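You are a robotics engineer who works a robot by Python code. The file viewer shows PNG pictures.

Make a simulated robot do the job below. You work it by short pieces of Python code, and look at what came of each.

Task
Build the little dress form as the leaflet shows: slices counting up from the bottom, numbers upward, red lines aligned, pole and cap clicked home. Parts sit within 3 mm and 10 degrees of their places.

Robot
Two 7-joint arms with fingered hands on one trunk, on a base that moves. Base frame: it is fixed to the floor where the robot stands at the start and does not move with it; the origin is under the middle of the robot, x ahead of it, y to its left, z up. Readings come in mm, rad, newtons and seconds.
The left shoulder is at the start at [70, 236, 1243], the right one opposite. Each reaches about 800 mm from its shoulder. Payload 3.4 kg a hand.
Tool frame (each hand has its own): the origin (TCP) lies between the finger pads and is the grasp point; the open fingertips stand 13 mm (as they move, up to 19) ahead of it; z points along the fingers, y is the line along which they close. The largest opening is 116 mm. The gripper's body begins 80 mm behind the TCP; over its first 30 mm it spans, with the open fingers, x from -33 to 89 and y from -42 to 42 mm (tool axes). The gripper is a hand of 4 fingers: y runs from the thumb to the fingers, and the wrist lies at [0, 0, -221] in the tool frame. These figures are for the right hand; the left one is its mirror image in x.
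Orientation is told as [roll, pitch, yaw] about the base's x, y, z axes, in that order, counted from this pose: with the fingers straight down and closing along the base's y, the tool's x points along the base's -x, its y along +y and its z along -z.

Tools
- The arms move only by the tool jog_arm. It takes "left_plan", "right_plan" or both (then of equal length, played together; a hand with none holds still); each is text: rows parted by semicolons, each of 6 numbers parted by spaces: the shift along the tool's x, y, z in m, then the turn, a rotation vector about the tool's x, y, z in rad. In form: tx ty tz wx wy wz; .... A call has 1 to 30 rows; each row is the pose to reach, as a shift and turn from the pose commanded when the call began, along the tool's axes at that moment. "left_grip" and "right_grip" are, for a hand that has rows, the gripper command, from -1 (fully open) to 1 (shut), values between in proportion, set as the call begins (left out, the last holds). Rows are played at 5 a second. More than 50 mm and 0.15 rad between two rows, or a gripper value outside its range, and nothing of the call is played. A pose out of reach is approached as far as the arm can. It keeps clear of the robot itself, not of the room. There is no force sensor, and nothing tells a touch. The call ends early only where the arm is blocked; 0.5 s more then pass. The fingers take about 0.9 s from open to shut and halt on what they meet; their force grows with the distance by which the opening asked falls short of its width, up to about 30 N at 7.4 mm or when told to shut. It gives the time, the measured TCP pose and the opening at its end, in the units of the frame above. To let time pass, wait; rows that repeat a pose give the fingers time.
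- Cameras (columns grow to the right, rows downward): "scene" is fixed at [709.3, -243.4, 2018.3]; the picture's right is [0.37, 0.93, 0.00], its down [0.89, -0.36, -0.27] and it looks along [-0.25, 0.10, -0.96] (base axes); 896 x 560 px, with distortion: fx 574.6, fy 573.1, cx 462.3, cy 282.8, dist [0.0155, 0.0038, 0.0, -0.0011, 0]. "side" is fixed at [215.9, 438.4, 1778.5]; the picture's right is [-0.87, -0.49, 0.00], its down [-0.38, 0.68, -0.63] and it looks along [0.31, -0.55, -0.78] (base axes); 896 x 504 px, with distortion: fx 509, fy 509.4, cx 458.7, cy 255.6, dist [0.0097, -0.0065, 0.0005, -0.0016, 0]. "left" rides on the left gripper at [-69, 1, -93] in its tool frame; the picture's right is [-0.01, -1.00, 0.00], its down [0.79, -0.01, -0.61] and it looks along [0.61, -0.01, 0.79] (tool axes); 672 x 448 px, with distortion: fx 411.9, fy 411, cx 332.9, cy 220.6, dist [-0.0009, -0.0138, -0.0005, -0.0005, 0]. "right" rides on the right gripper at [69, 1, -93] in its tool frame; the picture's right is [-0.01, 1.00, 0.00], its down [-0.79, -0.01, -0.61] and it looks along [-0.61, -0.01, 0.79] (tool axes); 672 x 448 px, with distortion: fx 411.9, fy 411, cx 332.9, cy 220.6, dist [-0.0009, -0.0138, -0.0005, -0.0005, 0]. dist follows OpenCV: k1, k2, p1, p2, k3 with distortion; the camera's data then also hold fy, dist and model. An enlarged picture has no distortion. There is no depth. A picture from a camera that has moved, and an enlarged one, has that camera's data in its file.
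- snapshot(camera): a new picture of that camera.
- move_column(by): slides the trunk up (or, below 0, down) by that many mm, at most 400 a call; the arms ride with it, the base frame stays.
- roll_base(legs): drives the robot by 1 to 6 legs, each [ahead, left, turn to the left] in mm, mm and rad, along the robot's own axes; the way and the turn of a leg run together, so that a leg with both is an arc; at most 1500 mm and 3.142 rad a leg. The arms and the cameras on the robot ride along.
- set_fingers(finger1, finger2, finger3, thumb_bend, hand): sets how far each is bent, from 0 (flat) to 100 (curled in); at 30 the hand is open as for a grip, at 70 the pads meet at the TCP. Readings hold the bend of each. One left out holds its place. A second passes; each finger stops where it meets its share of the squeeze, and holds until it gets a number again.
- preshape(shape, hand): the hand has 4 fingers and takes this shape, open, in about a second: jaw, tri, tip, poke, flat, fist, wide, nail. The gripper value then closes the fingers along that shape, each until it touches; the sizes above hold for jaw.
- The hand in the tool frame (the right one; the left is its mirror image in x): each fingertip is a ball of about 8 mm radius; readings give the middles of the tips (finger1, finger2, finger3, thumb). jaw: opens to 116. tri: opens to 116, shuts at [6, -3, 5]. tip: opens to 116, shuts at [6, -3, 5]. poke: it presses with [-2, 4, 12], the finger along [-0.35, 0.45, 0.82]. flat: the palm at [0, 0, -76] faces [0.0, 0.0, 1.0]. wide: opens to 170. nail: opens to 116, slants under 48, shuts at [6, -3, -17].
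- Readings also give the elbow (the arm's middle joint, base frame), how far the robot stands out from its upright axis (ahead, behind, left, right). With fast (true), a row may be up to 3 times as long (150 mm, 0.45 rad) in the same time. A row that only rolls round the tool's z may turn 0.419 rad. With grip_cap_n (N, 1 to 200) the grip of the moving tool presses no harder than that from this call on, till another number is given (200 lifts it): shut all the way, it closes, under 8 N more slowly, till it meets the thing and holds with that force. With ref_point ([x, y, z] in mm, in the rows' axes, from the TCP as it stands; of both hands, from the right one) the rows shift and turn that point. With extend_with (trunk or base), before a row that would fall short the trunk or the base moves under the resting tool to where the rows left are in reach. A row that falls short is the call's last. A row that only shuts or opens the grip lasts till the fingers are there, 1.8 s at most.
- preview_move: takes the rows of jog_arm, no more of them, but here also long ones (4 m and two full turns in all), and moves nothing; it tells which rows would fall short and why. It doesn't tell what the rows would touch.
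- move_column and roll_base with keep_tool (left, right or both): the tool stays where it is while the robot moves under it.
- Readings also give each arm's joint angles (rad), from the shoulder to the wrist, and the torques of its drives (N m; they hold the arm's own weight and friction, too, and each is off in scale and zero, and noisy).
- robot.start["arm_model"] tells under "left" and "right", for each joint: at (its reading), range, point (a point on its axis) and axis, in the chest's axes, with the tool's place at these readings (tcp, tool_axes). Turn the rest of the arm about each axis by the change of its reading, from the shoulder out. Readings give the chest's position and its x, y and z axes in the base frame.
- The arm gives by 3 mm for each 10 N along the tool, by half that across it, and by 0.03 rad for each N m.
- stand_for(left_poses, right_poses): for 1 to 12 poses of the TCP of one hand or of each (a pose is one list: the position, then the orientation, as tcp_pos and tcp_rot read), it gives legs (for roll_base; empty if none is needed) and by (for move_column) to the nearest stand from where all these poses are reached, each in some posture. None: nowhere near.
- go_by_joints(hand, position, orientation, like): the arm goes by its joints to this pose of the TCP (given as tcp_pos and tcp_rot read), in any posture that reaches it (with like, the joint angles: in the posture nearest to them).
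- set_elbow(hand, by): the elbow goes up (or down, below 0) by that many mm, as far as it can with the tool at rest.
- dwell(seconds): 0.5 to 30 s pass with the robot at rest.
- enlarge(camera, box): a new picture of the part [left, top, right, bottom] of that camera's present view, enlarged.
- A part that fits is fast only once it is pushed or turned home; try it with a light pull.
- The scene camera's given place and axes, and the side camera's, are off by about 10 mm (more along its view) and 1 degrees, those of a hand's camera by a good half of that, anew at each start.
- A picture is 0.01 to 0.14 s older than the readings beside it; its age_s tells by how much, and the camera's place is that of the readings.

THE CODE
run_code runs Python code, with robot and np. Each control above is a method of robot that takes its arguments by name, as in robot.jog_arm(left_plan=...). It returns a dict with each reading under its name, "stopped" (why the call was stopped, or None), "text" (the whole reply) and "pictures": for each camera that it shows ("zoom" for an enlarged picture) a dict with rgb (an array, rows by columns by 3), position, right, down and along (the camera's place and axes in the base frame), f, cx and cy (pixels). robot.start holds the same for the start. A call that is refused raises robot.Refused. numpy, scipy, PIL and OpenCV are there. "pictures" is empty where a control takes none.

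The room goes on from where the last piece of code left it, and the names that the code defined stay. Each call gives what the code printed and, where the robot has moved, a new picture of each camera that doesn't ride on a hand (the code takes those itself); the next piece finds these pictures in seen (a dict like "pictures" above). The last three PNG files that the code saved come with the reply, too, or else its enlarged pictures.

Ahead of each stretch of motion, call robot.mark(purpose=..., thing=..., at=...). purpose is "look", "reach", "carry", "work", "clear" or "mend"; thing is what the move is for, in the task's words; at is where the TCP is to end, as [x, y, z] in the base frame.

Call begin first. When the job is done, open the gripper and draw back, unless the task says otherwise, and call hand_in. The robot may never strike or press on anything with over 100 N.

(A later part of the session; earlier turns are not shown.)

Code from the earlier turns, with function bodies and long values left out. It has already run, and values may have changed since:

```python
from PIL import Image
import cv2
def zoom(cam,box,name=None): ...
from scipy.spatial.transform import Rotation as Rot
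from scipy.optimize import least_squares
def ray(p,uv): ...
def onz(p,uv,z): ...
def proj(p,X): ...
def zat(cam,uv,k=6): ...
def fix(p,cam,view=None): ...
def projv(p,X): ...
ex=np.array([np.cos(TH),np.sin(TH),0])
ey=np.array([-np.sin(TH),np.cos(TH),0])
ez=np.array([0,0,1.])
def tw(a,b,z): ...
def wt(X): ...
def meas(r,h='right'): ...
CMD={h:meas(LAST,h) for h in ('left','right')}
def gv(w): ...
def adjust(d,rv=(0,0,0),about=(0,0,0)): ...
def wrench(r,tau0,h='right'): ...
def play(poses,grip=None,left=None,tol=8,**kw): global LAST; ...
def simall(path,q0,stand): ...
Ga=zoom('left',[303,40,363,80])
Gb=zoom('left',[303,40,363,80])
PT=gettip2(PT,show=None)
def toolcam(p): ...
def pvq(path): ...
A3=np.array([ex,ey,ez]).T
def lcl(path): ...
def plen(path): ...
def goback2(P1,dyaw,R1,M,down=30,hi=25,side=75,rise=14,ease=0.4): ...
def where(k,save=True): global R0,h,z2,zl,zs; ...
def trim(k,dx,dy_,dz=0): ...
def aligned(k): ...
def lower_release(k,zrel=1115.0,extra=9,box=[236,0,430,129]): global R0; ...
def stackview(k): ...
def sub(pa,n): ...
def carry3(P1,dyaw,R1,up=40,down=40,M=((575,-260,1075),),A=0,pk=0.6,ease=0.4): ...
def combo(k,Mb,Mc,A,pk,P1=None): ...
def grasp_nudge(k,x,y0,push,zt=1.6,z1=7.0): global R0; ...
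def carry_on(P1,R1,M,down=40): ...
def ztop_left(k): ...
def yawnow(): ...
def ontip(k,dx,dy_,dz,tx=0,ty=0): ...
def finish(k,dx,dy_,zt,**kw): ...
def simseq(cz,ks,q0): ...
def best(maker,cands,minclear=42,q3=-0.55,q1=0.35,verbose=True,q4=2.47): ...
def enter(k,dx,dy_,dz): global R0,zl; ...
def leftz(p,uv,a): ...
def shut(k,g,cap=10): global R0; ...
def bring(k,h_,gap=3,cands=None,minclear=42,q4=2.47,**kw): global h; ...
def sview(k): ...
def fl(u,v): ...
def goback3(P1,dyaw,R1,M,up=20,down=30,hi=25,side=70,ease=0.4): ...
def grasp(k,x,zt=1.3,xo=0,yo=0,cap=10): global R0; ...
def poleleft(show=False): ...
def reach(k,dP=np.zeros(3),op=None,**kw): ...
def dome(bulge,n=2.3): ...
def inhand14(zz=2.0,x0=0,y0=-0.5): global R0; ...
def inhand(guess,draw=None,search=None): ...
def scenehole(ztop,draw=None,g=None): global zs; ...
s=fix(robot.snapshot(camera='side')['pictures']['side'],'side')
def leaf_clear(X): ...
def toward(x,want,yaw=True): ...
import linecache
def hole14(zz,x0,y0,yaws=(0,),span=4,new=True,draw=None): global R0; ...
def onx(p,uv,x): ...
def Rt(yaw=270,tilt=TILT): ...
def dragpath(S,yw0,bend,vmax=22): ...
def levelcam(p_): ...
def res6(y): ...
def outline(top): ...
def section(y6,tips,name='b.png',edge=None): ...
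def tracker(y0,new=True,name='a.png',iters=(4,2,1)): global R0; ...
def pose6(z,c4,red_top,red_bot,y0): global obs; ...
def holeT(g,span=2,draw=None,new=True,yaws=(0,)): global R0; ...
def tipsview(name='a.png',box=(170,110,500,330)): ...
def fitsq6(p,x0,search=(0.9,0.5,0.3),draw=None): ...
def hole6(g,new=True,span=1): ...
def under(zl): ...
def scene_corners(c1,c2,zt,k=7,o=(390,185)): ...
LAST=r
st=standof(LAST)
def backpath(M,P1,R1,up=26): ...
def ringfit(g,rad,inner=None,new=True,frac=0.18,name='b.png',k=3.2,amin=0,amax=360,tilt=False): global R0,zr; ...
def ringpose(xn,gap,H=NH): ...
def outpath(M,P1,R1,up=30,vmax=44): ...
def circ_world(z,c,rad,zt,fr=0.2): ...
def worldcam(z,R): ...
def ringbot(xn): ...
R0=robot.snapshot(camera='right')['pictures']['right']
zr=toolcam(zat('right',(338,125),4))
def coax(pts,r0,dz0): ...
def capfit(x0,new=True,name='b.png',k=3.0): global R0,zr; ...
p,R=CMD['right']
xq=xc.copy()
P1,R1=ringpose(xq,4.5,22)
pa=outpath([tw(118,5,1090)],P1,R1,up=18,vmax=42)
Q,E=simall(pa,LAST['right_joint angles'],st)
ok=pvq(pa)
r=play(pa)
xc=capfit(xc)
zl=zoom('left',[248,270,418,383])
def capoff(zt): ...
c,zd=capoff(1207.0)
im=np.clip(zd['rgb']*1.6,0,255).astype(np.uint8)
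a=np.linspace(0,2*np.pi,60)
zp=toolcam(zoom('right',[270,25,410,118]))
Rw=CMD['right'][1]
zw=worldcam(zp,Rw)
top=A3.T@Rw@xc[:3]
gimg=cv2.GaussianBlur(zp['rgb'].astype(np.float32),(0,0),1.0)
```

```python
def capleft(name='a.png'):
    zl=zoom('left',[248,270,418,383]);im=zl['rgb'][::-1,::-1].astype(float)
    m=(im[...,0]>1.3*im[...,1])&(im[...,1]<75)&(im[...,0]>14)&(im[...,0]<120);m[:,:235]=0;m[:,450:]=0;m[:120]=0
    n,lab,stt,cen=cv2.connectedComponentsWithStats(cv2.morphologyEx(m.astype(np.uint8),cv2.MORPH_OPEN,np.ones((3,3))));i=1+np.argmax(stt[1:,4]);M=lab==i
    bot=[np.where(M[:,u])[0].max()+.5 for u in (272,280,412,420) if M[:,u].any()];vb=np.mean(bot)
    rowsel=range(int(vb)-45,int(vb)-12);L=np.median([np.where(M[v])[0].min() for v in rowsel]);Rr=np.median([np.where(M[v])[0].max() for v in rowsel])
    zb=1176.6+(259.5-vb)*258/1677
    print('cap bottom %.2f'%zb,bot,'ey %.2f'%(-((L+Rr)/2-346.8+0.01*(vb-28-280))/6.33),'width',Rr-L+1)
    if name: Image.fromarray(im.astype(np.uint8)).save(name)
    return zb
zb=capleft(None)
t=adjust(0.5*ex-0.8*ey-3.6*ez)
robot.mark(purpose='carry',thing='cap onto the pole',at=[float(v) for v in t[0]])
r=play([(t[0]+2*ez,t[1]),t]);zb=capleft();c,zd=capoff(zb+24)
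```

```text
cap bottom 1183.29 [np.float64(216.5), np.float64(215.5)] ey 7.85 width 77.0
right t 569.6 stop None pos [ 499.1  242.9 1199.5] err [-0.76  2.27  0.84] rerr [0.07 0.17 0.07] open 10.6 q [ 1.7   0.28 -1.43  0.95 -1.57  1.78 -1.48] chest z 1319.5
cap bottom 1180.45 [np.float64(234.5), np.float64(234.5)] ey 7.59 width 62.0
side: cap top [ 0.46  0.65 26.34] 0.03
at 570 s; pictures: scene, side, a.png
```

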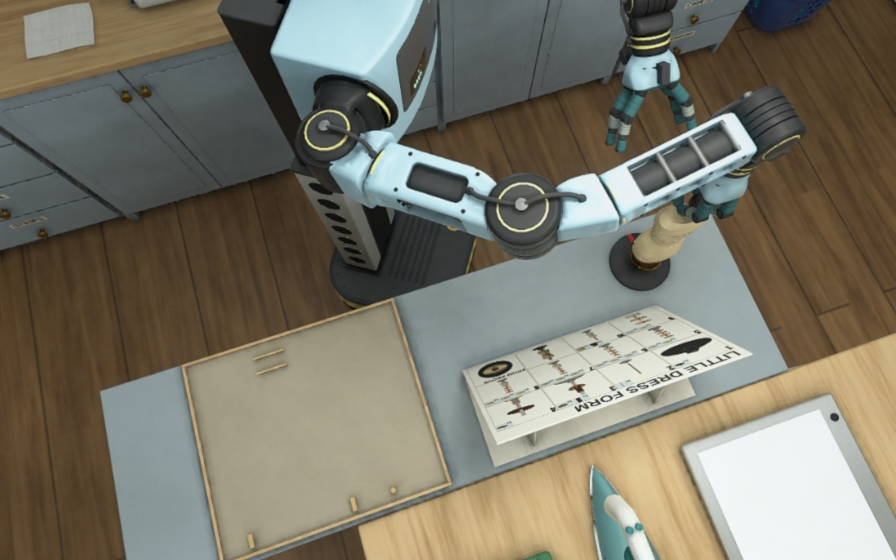

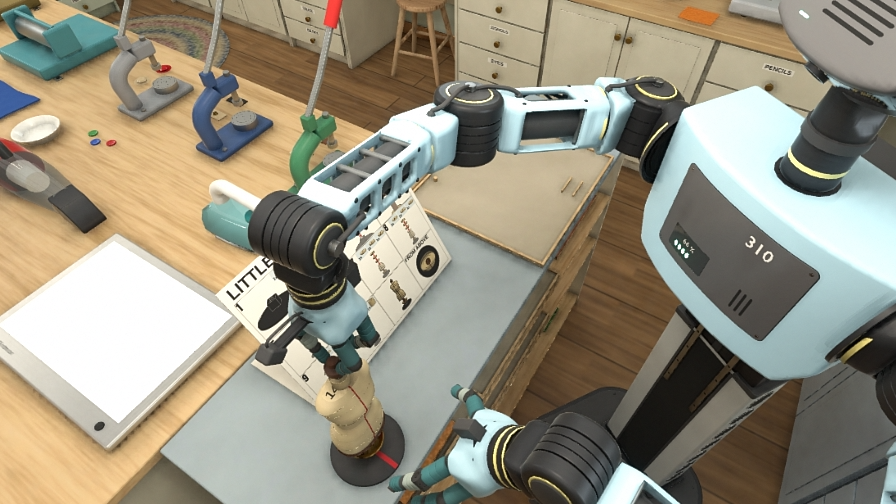

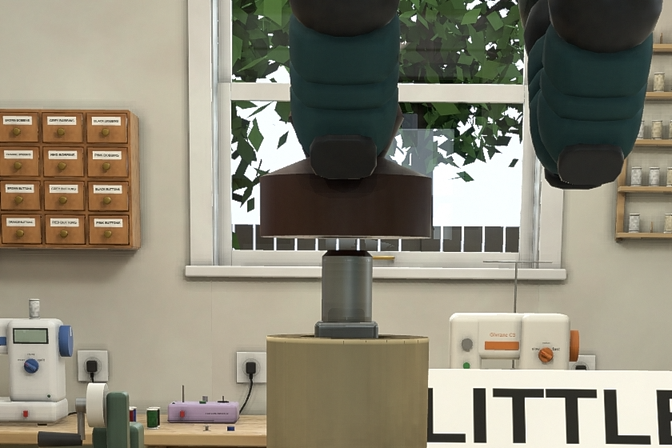

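```python
def capleft(name='a.png'):
    zl=zoom('left',[248,270,418,383]);im=zl['rgb'][::-1,::-1].astype(float)
    m=(im[...,0]>1.15*im[...,1]+2)&(im[...,1]<45)&(im[...,0]<90)
    col=m[120:,268:282].mean(1)>0.6;n,lab,stt,cen=cv2.connectedComponentsWithStats(col[:,None].astype(np.uint8));i=1+np.argmax(stt[1:,4]);v0=120+stt[i,1];v1=v0+stt[i,3]-.5
    zb=1176.6+(259.5-v1)*259/1677;print('cap base rows',v0,v1,'bottom %.2f'%zb)
    if name: Image.fromarray(cv2.resize(np.clip(im[120:400,200:620]*1.3,0,255).astype(np.uint8),None,fx=2,fy=2,interpolation=cv2.INTER_CUBIC)).save(name)
    return zb
capleft(None)
t=adjust(-0.3*ex-0.1*ey-7*ez)
robot.mark(purpose='carry',thing='cap onto the pole',at=[float(v) for v in t[0]])
r=play([(t[0]+k*ez,t[1]) for k in (6,4,1.8,0)]);print(r['right_fingertips'],r['right_joint torques'])
zb=capleft();xc=capfit(xc)
```

```text
cap base rows 176 234.5 bottom 1180.46
right t 571.0 stop None pos [ 498.9  242.5 1192.3] err [-0.65  1.96  0.64] rerr [0.07 0.17 0.07] open 10.6 q [ 1.69  0.29 -1.44  0.97 -1.57  1.77 -1.47] chest z 1319.5
[[19.0, 14.4, 3.7], [-19.0, 6.1, 3.9], [-18.7, -6.1, 3.2], [18.5, -15.8, 4.0]] [12.31, 0.77, 4.18, 0.39, -0.04, -0.06, 0.02]
cap base rows 227 284.5 bottom 1172.74
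cap [18.26 -0.01 -0.8 ] tilt [-0.03  0.28] 0.018
at 571 s; pictures: scene, side, a.png, b.png
```

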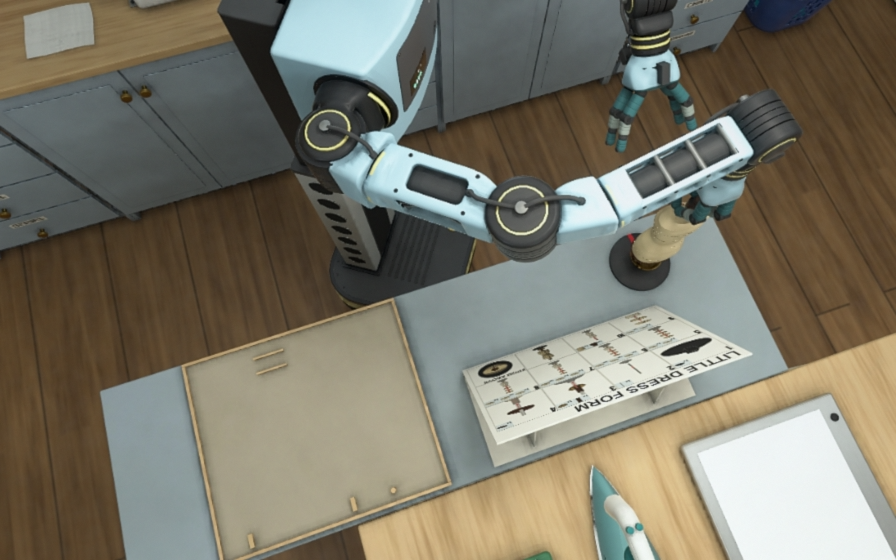

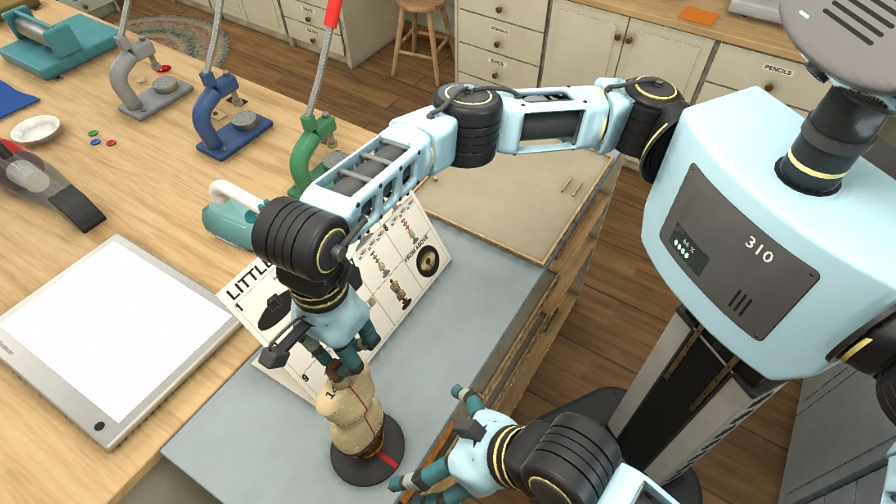

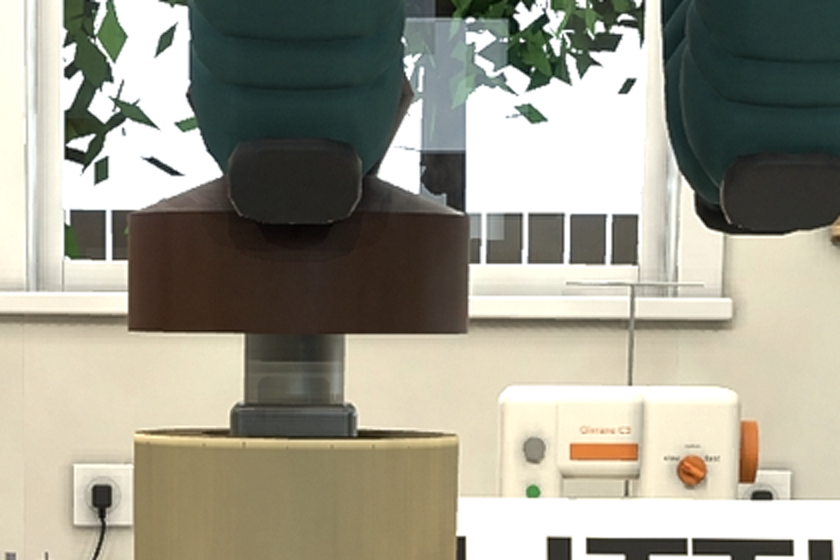

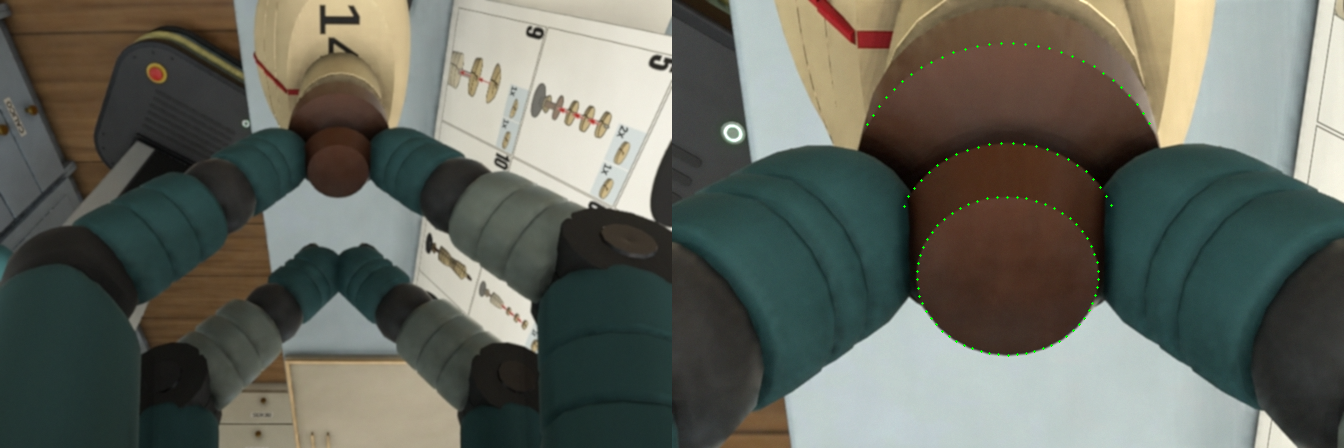

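```python
q0_=np.array(LAST['right_joint torques']);Z0=CMD['right'][0][2];ZB0=zb
t=adjust(0.25*ey-7*ez)
robot.mark(purpose='carry',thing='cap onto the pole',at=[float(v) for v in t[0]])
r=play([(t[0]+k*ez,t[1]) for k in (5.5,3.5,1.5,0)]);print(r['right_fingertips'],r['right_joint torques'])
zb=capleft();xc=capfit(xc)
```

```text
right t 572.0 stop None pos [ 498.6  242.8 1188.2] err [-0.96  2.01  3.54] rerr [0.29 0.1  0.07] open 10.7 q [ 1.68  0.3  -1.44  0.98 -1.57  1.76 -1.46] chest z 1319.0
[[19.0, 14.4, 3.7], [-19.0, 6.1, 3.9], [-18.7, -6.1, 3.2], [18.5, -15.8, 4.0]] [9.34, -0.17, 2.96, 0.07, 0.16, 0.1, -0.04]
cap base rows 251 309.5 bottom 1168.88
cap [18.32 -0.02 -1.26] tilt [-0.06  0.3 ] 0.024
at 572 s; pictures: scene, side, a.png, b.png
```

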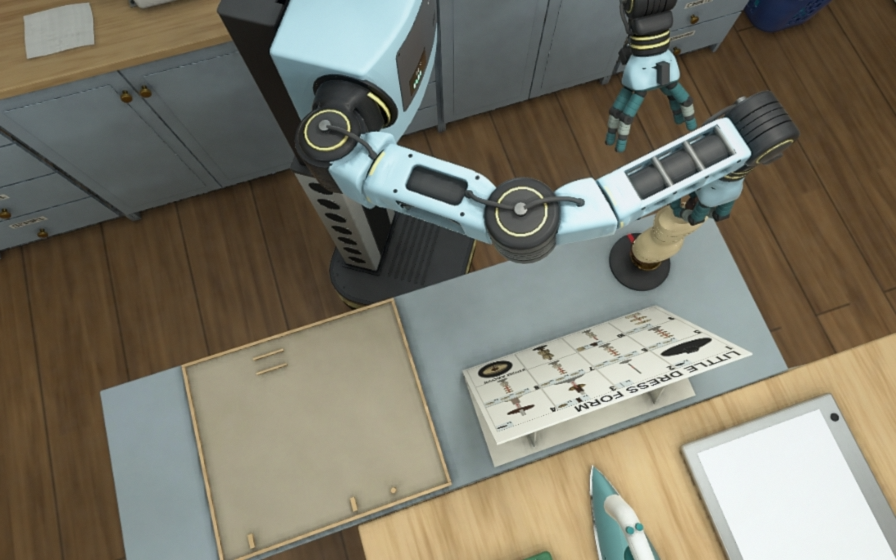

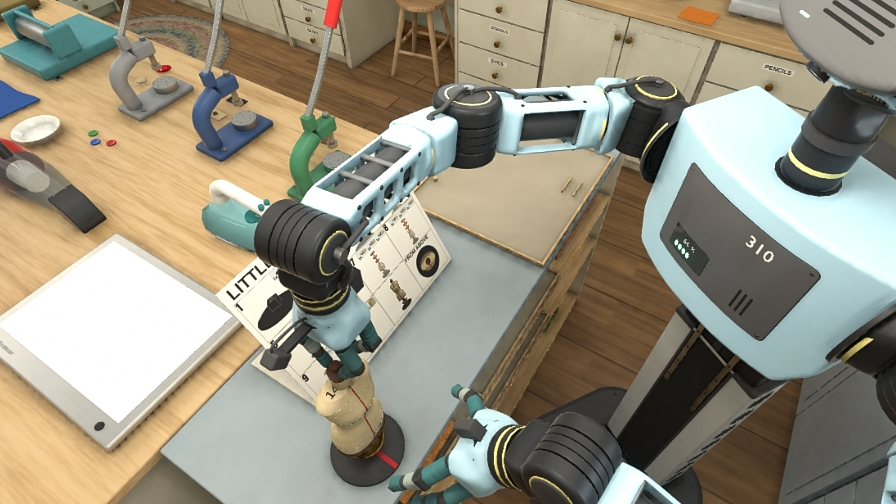

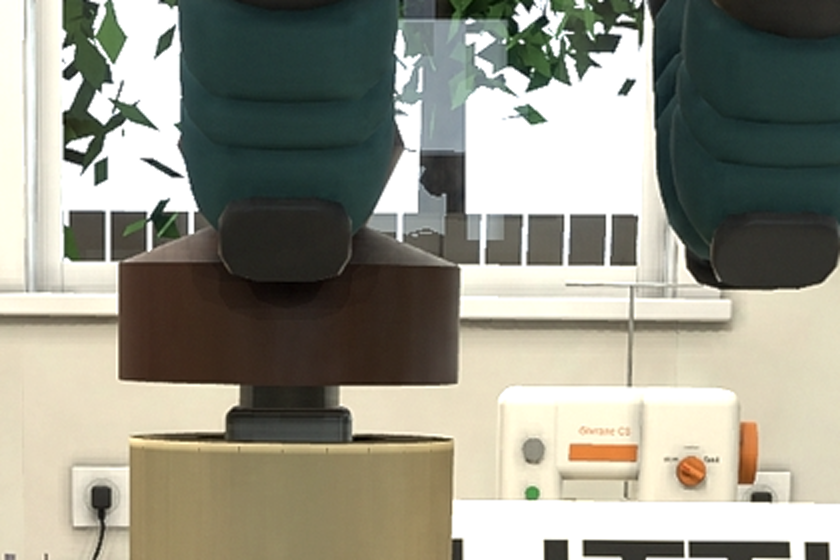

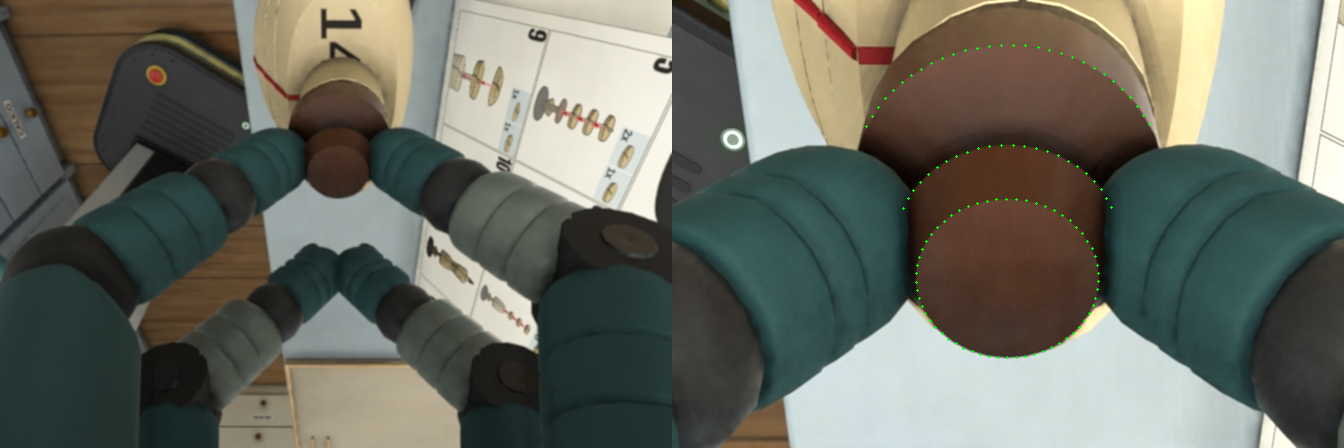

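```python
t=adjust(-0.3*ey-6.5*ez)
robot.mark(purpose='work',thing='cap',at=[float(v) for v in t[0]])
r=play([(t[0]+k*ez,t[1]) for k in (6,4.5,3,1.5,0)],grip_cap_n=20,tol=30);print(r['right_fingertips'],r['right_joint torques'],wrench(r,q0_).round(1))
zb=capleft();xc=capfit(xc)
print('arm give',round((Z0-CMD['right'][0][2])-(ZB0-zb)+(xc[2]+0.8),1))
```

```text
right t 573.3 stop None pos [ 498.8  242.4 1188.3] err [-0.75  1.91 10.14] rerr [ 0.97 -0.05  0.02] open 11.4 q [ 1.68  0.3  -1.44  0.99 -1.58  1.75 -1.46] chest z 1319.6
[[18.8, 14.1, 2.6], [-19.2, 4.4, 2.7], [-18.8, -5.2, 3.2], [19.3, -12.5, 2.6]] [3.83, 0.16, 0.09, 0.33, 0.23, 0.42, 0.02] [ 1.2  1.3 15.8]
cap base rows 263 318.5 bottom 1167.49
cap [18.39  0.16 -1.89] tilt [-0.71  0.01] 0.026
arm give 7.2
at 573 s; pictures: scene, side, a.png, b.png
```

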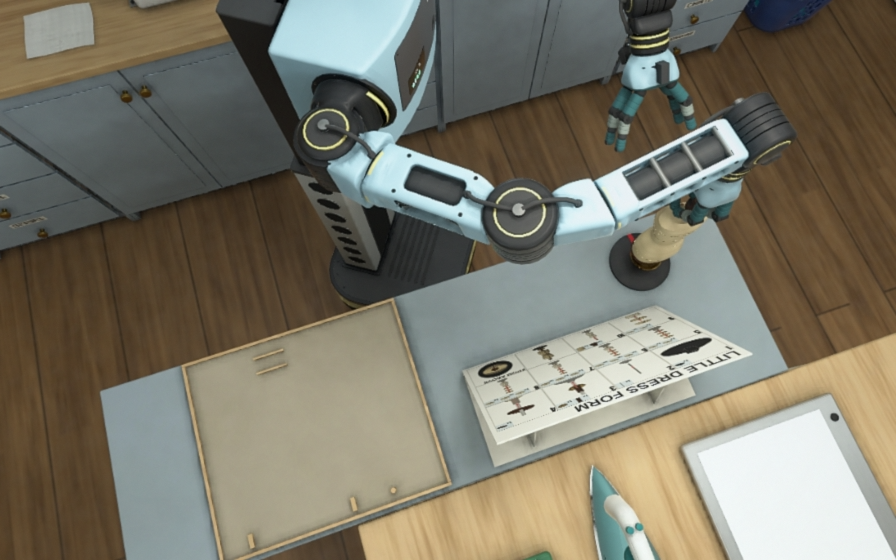

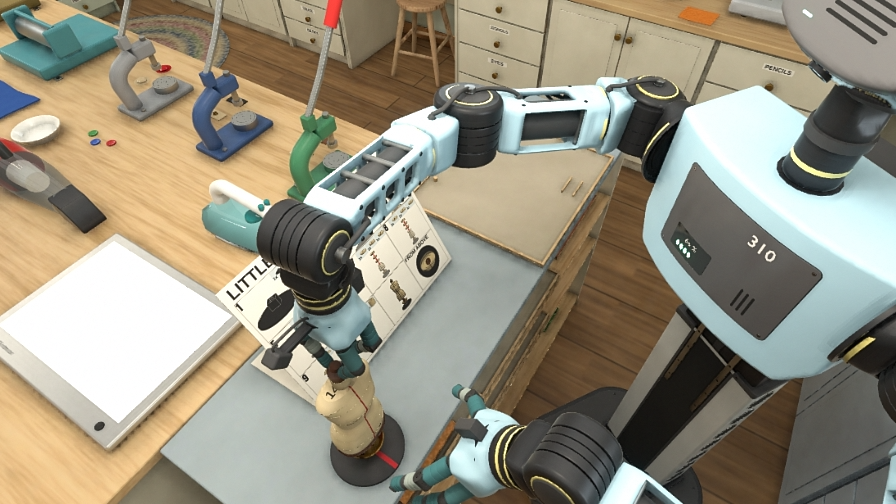

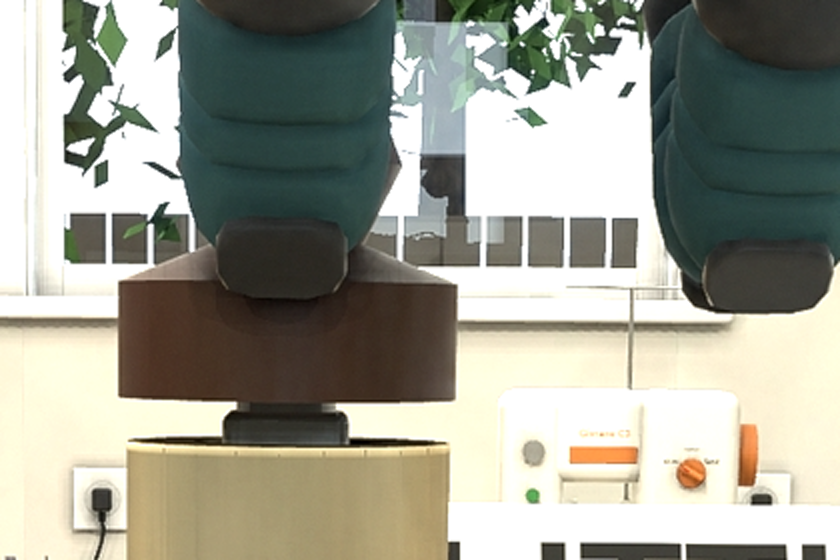

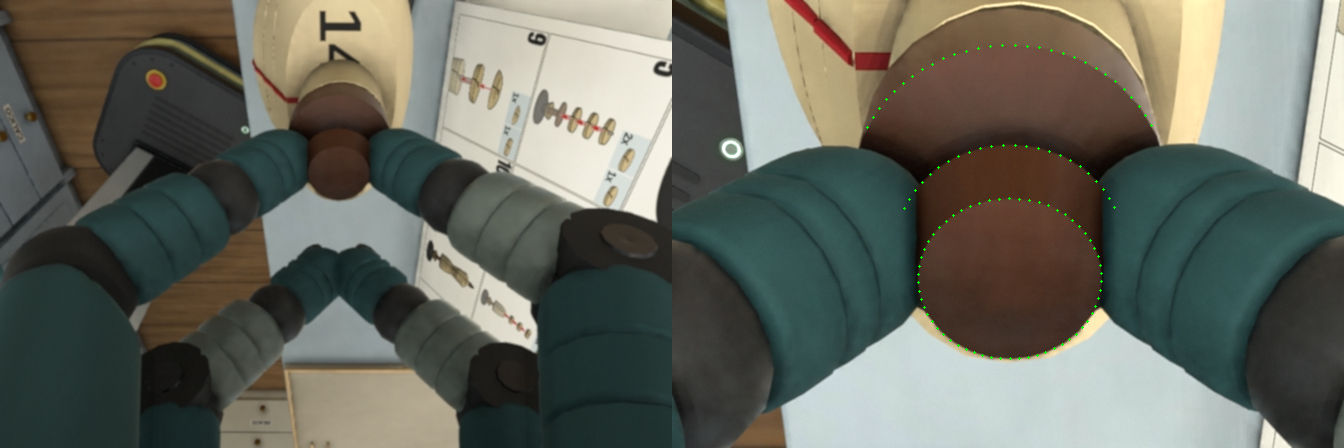

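```python
t=adjust(-0.5*ey-4*ez)
robot.mark(purpose='work',thing='cap',at=[float(v) for v in t[0]])
r=play([(t[0]+k*ez,t[1]) for k in (2.7,1.3,0)],tol=30);print(r['right_fingertips'],r['right_joint torques'],wrench(r,q0_).round(1))
zb=capleft();xc=capfit(xc)
print('arm give',round((Z0-CMD['right'][0][2])-(ZB0-zb)+(xc[2]+0.8),1))
```

```text
right t 574.2 stop None pos [ 498.4  242.4 1187.8] err [-1.13  2.41 13.64] rerr [ 1.32 -0.06  0.07] open 12.1 q [ 1.67  0.31 -1.44  0.99 -1.58  1.74 -1.46] chest z 1319.6
[[18.8, 14.1, 2.6], [-19.2, 4.4, 2.7], [-18.8, -5.2, 3.2], [19.3, -12.5, 2.6]] [1.17, -0.66, -1.69, 0.1, 0.37, 0.52, -0.07] [ 1.8  0.8 21.3]
cap base rows 262 319.5 bottom 1167.33
cap [18.5   0.6  -2.27] tilt [-1.18  0.07] 0.027
arm give 10.6
at 574 s; pictures: scene, side, a.png, b.png
```

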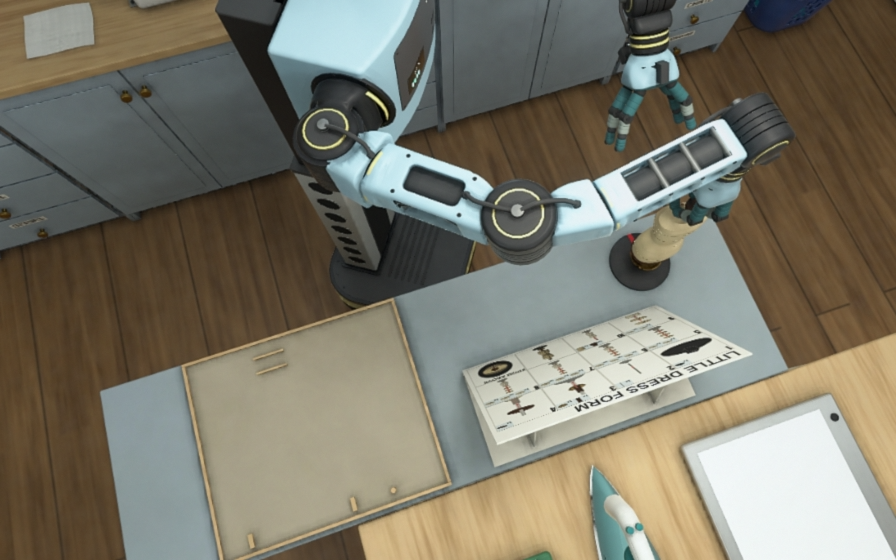

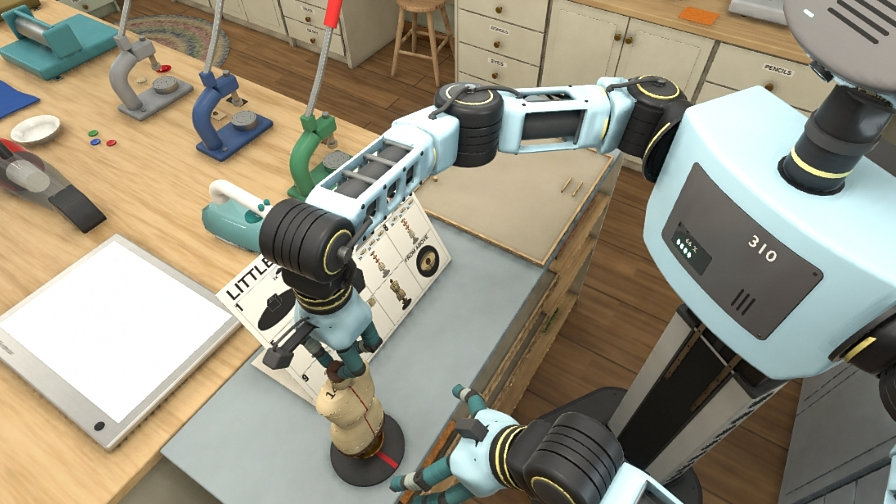

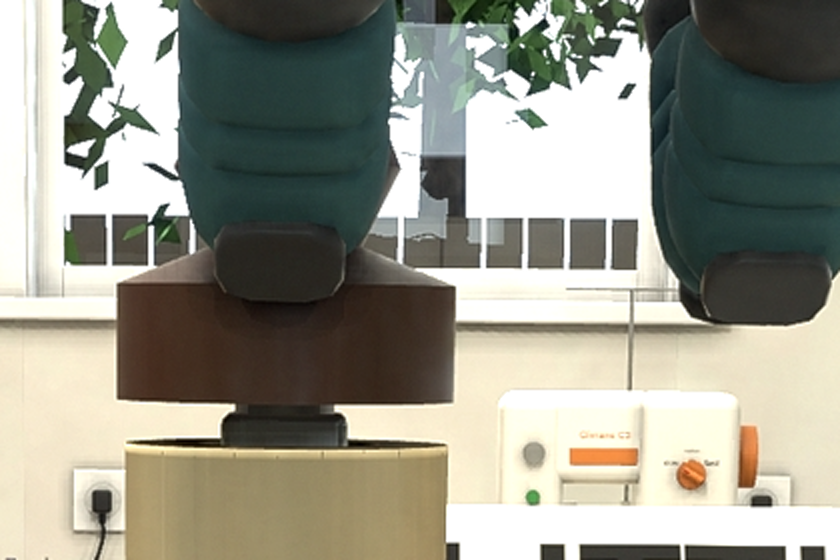

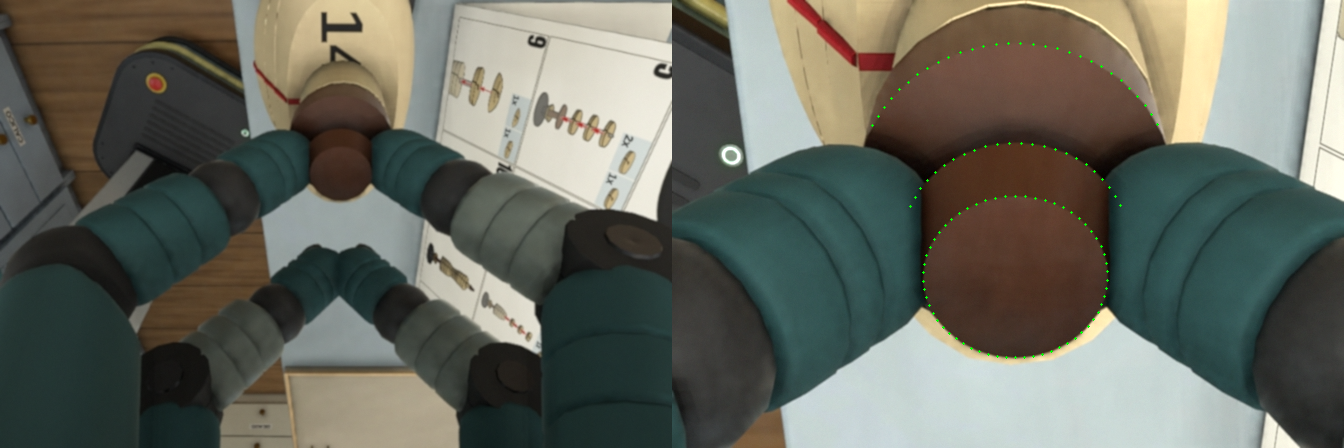

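```python
t=adjust(0.5*ey+8*ez)
robot.mark(purpose='clear',thing='cap',at=[float(v) for v in t[0]])
r=play([(t[0]-k*ez,t[1]) for k in (6,3,1,0)],tol=30);print(r['right_joint torques'],wrench(r,q0_).round(1))
zb=capleft('c.png')
r=play([t],grip=gv(46),tol=30);print(r['right_fingertips'])
zb=capleft()
```

```text
right t 575.2 stop None pos [ 498.9  242.7 1188.2] err [-0.65  2.21  6.04] rerr [0.52 0.09 0.07] open 12.0 q [ 1.68  0.3  -1.44  0.98 -1.58  1.75 -1.47] chest z 1318.3
[9.2, 1.0, 2.51, 0.0, -0.04, 0.17, 0.0] [-0.5  0.7  5.9]
cap base rows 260 317.5 bottom 1167.64
right t 576.6 stop None pos [ 499.2  241.7 1183. ] err [-0.35  1.21  0.84] rerr [0.12 0.22 0.13] open 46.7 q [ 1.67  0.3  -1.44  0.98 -1.58  1.75 -1.46] chest z 1320.9
[[19.5, 31.8, 5.0], [-19.3, 29.7, 4.9], [-18.7, -31.3, 5.3], [19.0, -31.4, 5.4]]
cap base rows 259 317.5 bottom 1167.64
at 577 s; pictures: scene, side, c.png, a.png
```

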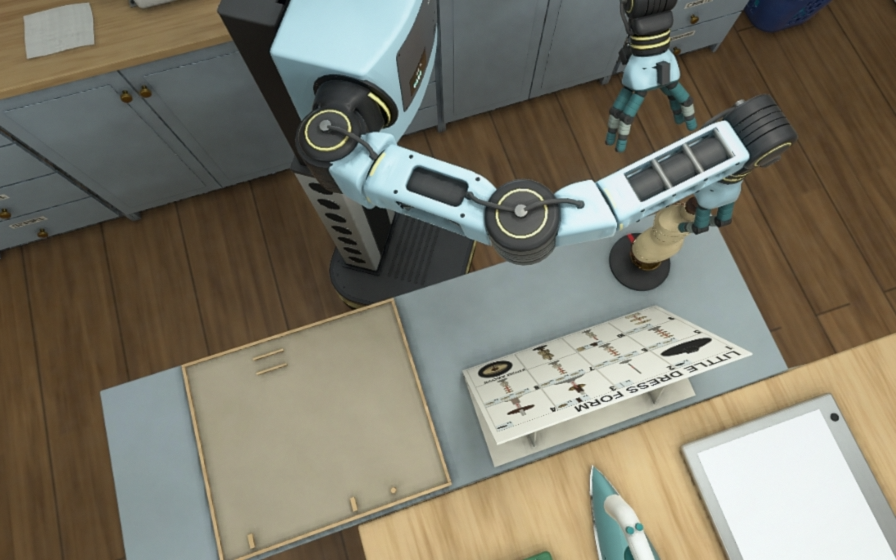

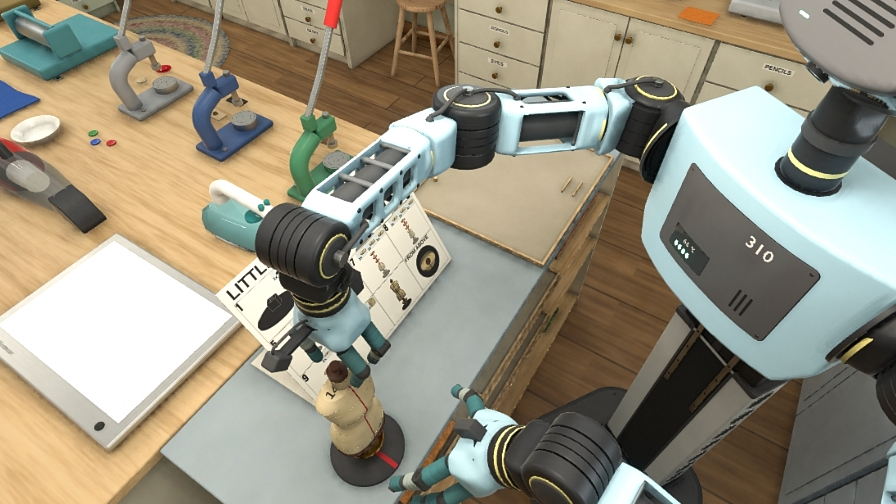

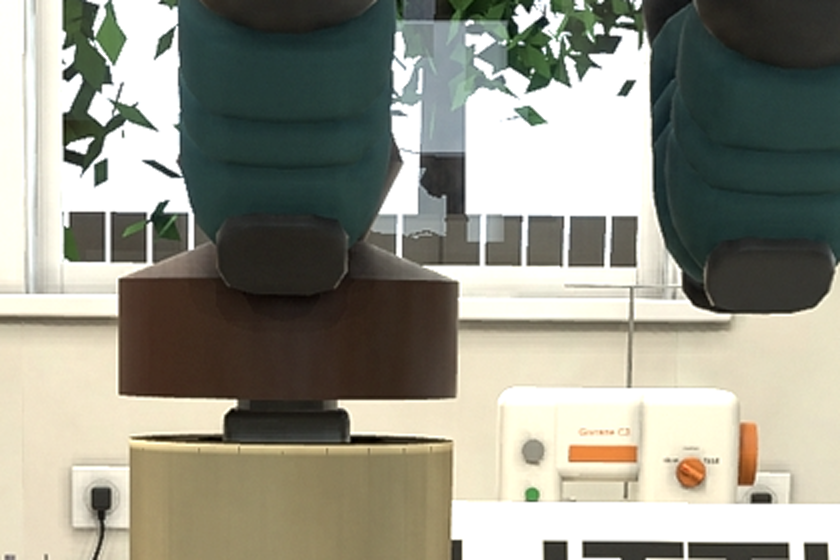

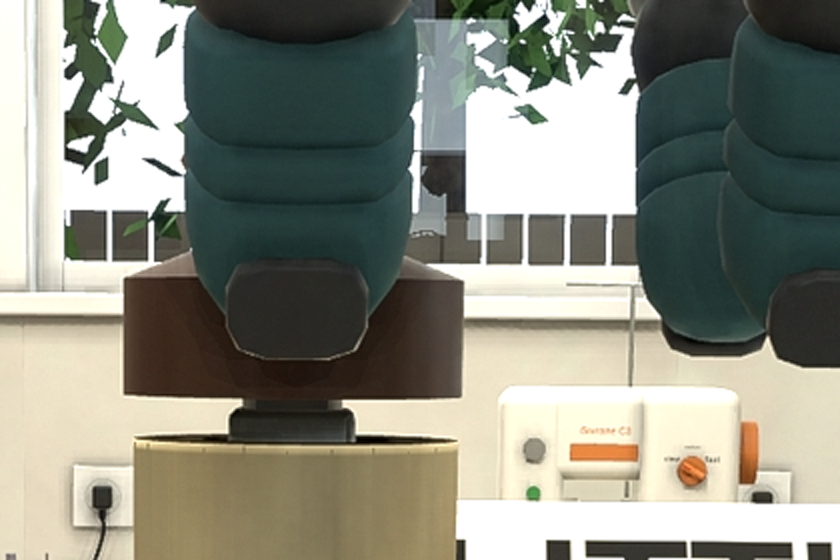

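```python
Image.fromarray(np.hstack([Ga['rgb'],Gb['rgb']])).save('a.png')
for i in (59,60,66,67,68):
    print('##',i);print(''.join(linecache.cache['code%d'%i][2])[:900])
```

```text
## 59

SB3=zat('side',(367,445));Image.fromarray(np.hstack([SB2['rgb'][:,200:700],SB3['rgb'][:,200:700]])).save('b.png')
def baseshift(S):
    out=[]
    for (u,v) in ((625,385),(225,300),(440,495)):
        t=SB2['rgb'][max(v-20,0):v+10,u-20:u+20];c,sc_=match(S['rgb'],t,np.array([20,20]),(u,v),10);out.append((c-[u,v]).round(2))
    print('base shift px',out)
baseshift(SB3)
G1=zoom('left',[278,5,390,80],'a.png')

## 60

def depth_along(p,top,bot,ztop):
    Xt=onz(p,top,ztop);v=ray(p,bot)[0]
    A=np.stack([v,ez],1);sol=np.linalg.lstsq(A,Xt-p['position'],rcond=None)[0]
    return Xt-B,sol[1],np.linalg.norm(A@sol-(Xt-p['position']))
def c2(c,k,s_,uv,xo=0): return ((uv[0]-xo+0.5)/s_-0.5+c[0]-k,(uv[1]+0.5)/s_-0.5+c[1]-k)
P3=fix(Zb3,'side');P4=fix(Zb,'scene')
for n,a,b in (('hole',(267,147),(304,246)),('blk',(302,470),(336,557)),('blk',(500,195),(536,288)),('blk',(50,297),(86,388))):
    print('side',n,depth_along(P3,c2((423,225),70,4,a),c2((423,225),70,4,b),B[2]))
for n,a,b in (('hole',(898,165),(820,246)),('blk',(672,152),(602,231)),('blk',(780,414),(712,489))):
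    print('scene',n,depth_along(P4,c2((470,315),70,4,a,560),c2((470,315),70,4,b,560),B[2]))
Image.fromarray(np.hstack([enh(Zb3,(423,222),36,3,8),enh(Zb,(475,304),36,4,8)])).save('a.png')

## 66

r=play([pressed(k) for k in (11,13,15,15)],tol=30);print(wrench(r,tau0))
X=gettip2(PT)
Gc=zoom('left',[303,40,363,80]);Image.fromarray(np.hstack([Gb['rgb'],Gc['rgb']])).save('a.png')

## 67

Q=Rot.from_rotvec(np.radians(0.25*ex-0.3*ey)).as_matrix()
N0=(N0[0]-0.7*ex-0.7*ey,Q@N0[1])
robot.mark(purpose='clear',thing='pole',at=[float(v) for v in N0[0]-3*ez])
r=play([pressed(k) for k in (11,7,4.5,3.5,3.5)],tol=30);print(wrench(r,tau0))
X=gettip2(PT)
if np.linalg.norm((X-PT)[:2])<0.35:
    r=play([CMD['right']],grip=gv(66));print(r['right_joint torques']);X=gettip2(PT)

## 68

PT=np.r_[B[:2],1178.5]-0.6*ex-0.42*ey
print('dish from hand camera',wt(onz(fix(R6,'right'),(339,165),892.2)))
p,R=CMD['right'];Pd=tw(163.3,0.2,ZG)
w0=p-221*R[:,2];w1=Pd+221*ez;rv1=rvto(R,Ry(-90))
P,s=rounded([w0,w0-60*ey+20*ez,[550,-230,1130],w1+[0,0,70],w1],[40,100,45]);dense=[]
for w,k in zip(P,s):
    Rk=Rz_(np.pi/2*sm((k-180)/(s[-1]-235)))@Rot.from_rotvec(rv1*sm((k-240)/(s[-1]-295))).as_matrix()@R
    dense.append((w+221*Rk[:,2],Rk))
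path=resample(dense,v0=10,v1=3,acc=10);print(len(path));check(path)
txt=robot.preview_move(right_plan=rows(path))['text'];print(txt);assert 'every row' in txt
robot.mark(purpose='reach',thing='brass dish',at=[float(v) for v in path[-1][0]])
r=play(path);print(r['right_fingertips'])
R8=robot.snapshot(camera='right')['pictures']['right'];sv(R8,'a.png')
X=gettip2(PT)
at 577 s; pictures: a.png
```

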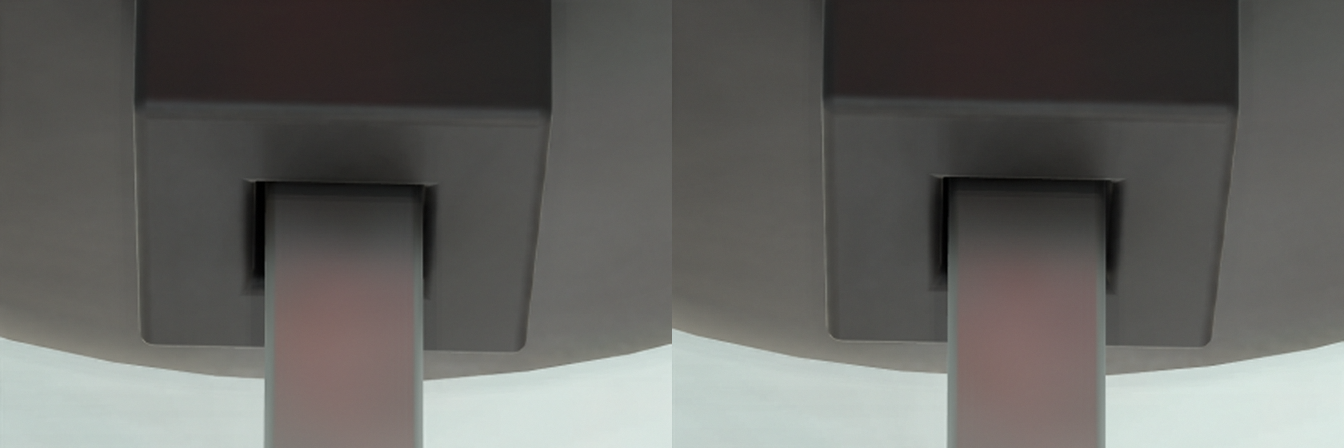

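```python
xc=capfit(np.array([18.4,0,-7,0,0]),name=None)
p,R=CMD['right'];t=(p+R@(xc[:3]-np.array([18.9,0.0,-15.0])),R);print((t[0]-p)@A3)
assert np.linalg.norm((t[0]-p)[:2])<2.5 and 4<p[2]-t[0][2]<11
robot.mark(purpose='reach',thing='cap',at=[float(v) for v in t[0]])
d=t[0]-p;r=play([(p+0.3*d,R),(p+0.75*d,R),t],grip=gv(33),grip_cap_n=1);print(r['right_fingertips'])
xc=capfit(np.array([18.9,0,-15,0,0]));zb=capleft()
```

```text
cap [19.04 -0.35 -5.61] tilt [0.02 0.06] 0.021
[-0.35  0.14 -9.39]
right t 577.8 stop None pos [ 498.8  241.1 1172.7] err [-0.4   0.45 -0.07] rerr [0.07 0.23 0.13] open 33.7 q [ 1.66  0.31 -1.45  1.   -1.58  1.74 -1.46] chest z 1320.9
[[18.5, 24.0, 4.1], [-19.4, 24.1, 4.8], [-19.1, -23.3, 4.4], [19.6, -24.9, 5.3]]
cap [ 19.42  -0.26 -16.25] tilt [0.07 0.06] 0.023
cap base rows 257 314.5 bottom 1168.11
at 578 s; pictures: scene, side, b.png, a.png
```

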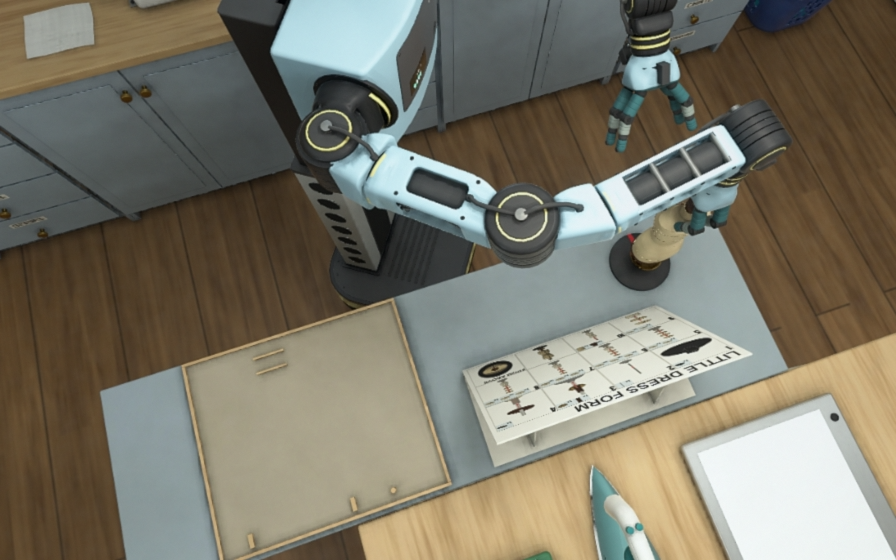

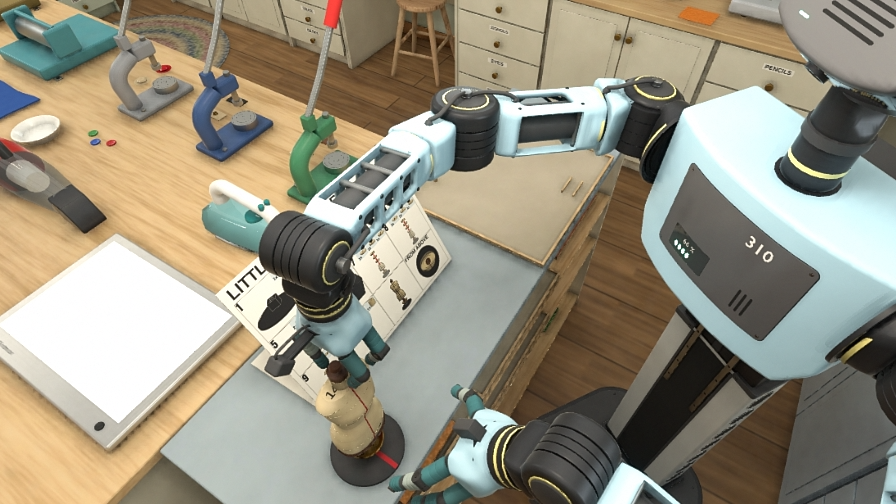

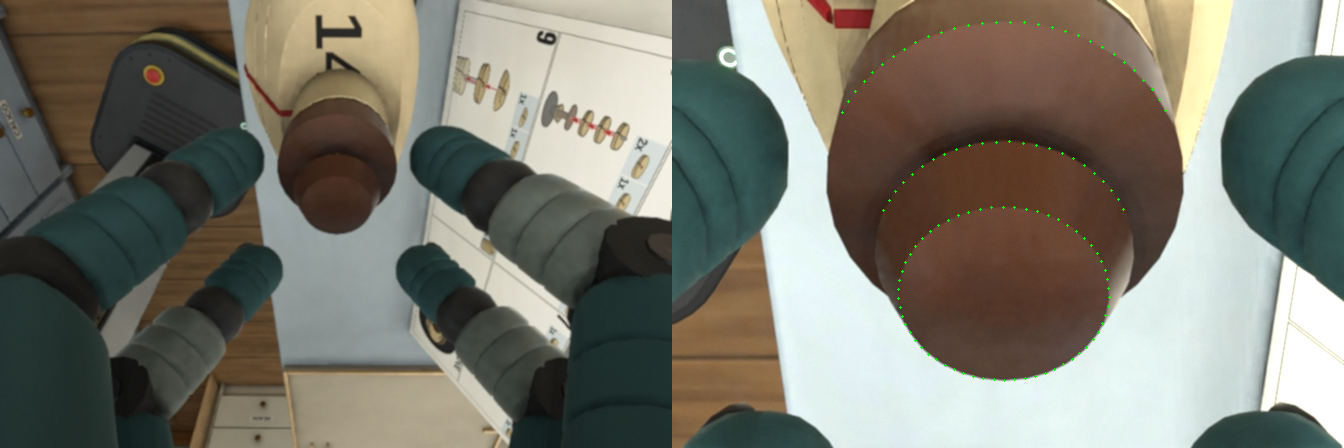

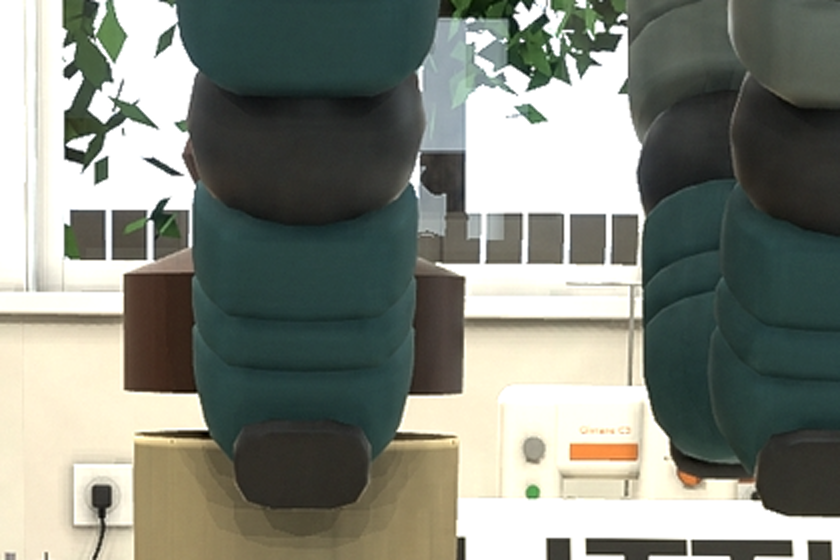

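```python
def gapview(name):
    zl=zoom('left',[248,270,418,383]);im=zl['rgb'][::-1,::-1].astype(float);col=im[300:350,272:284].mean((1,2))
    d=np.diff(col);i=np.argmax(d);j=i+6+np.argmin(d[i+6:i+30]);print('cap bottom row %.1f, neck top row %.1f, gap %.2f mm'%(300.5+i,300.5+j,(j-i)/6.4))
    Image.fromarray(cv2.resize(np.clip(im[120:400,200:620]*1.3,0,255).astype(np.uint8),None,fx=2,fy=2,interpolation=cv2.INTER_CUBIC)).save(name)
gapview('a.png')
p,R=CMD['right'];t=(p+3*ez,R)
robot.mark(purpose='work',thing='cap',at=[float(v) for v in t[0]])
r=play([(p,R)],grip=1,grip_cap_n=1);print(r['right_fingertips'],r['right_opening']);gapview('a.png')
x1=capfit(xc,name='b.png')
```

```text
cap bottom row 315.5, neck top row 335.5, gap 3.12 mm
right t 579.1 stop None pos [ 498.2  240.5 1171.8] err [-1.   -0.15 -0.97] rerr [0.07 0.23 0.13] open 17.3 q [ 1.66  0.31 -1.45  1.   -1.58  1.74 -1.46] chest z 1320.9
[[19.7, 21.4, 5.0], [-19.2, 9.7, 4.9], [-18.9, -9.5, 5.2], [19.5, -20.7, 4.7]] 17.3
cap bottom row 314.5, neck top row 334.5, gap 3.12 mm
cap [ 18.59  -0.17 -16.57] tilt [0.03 0.11] 0.018
at 579 s; pictures: scene, side, a.png, b.png
```

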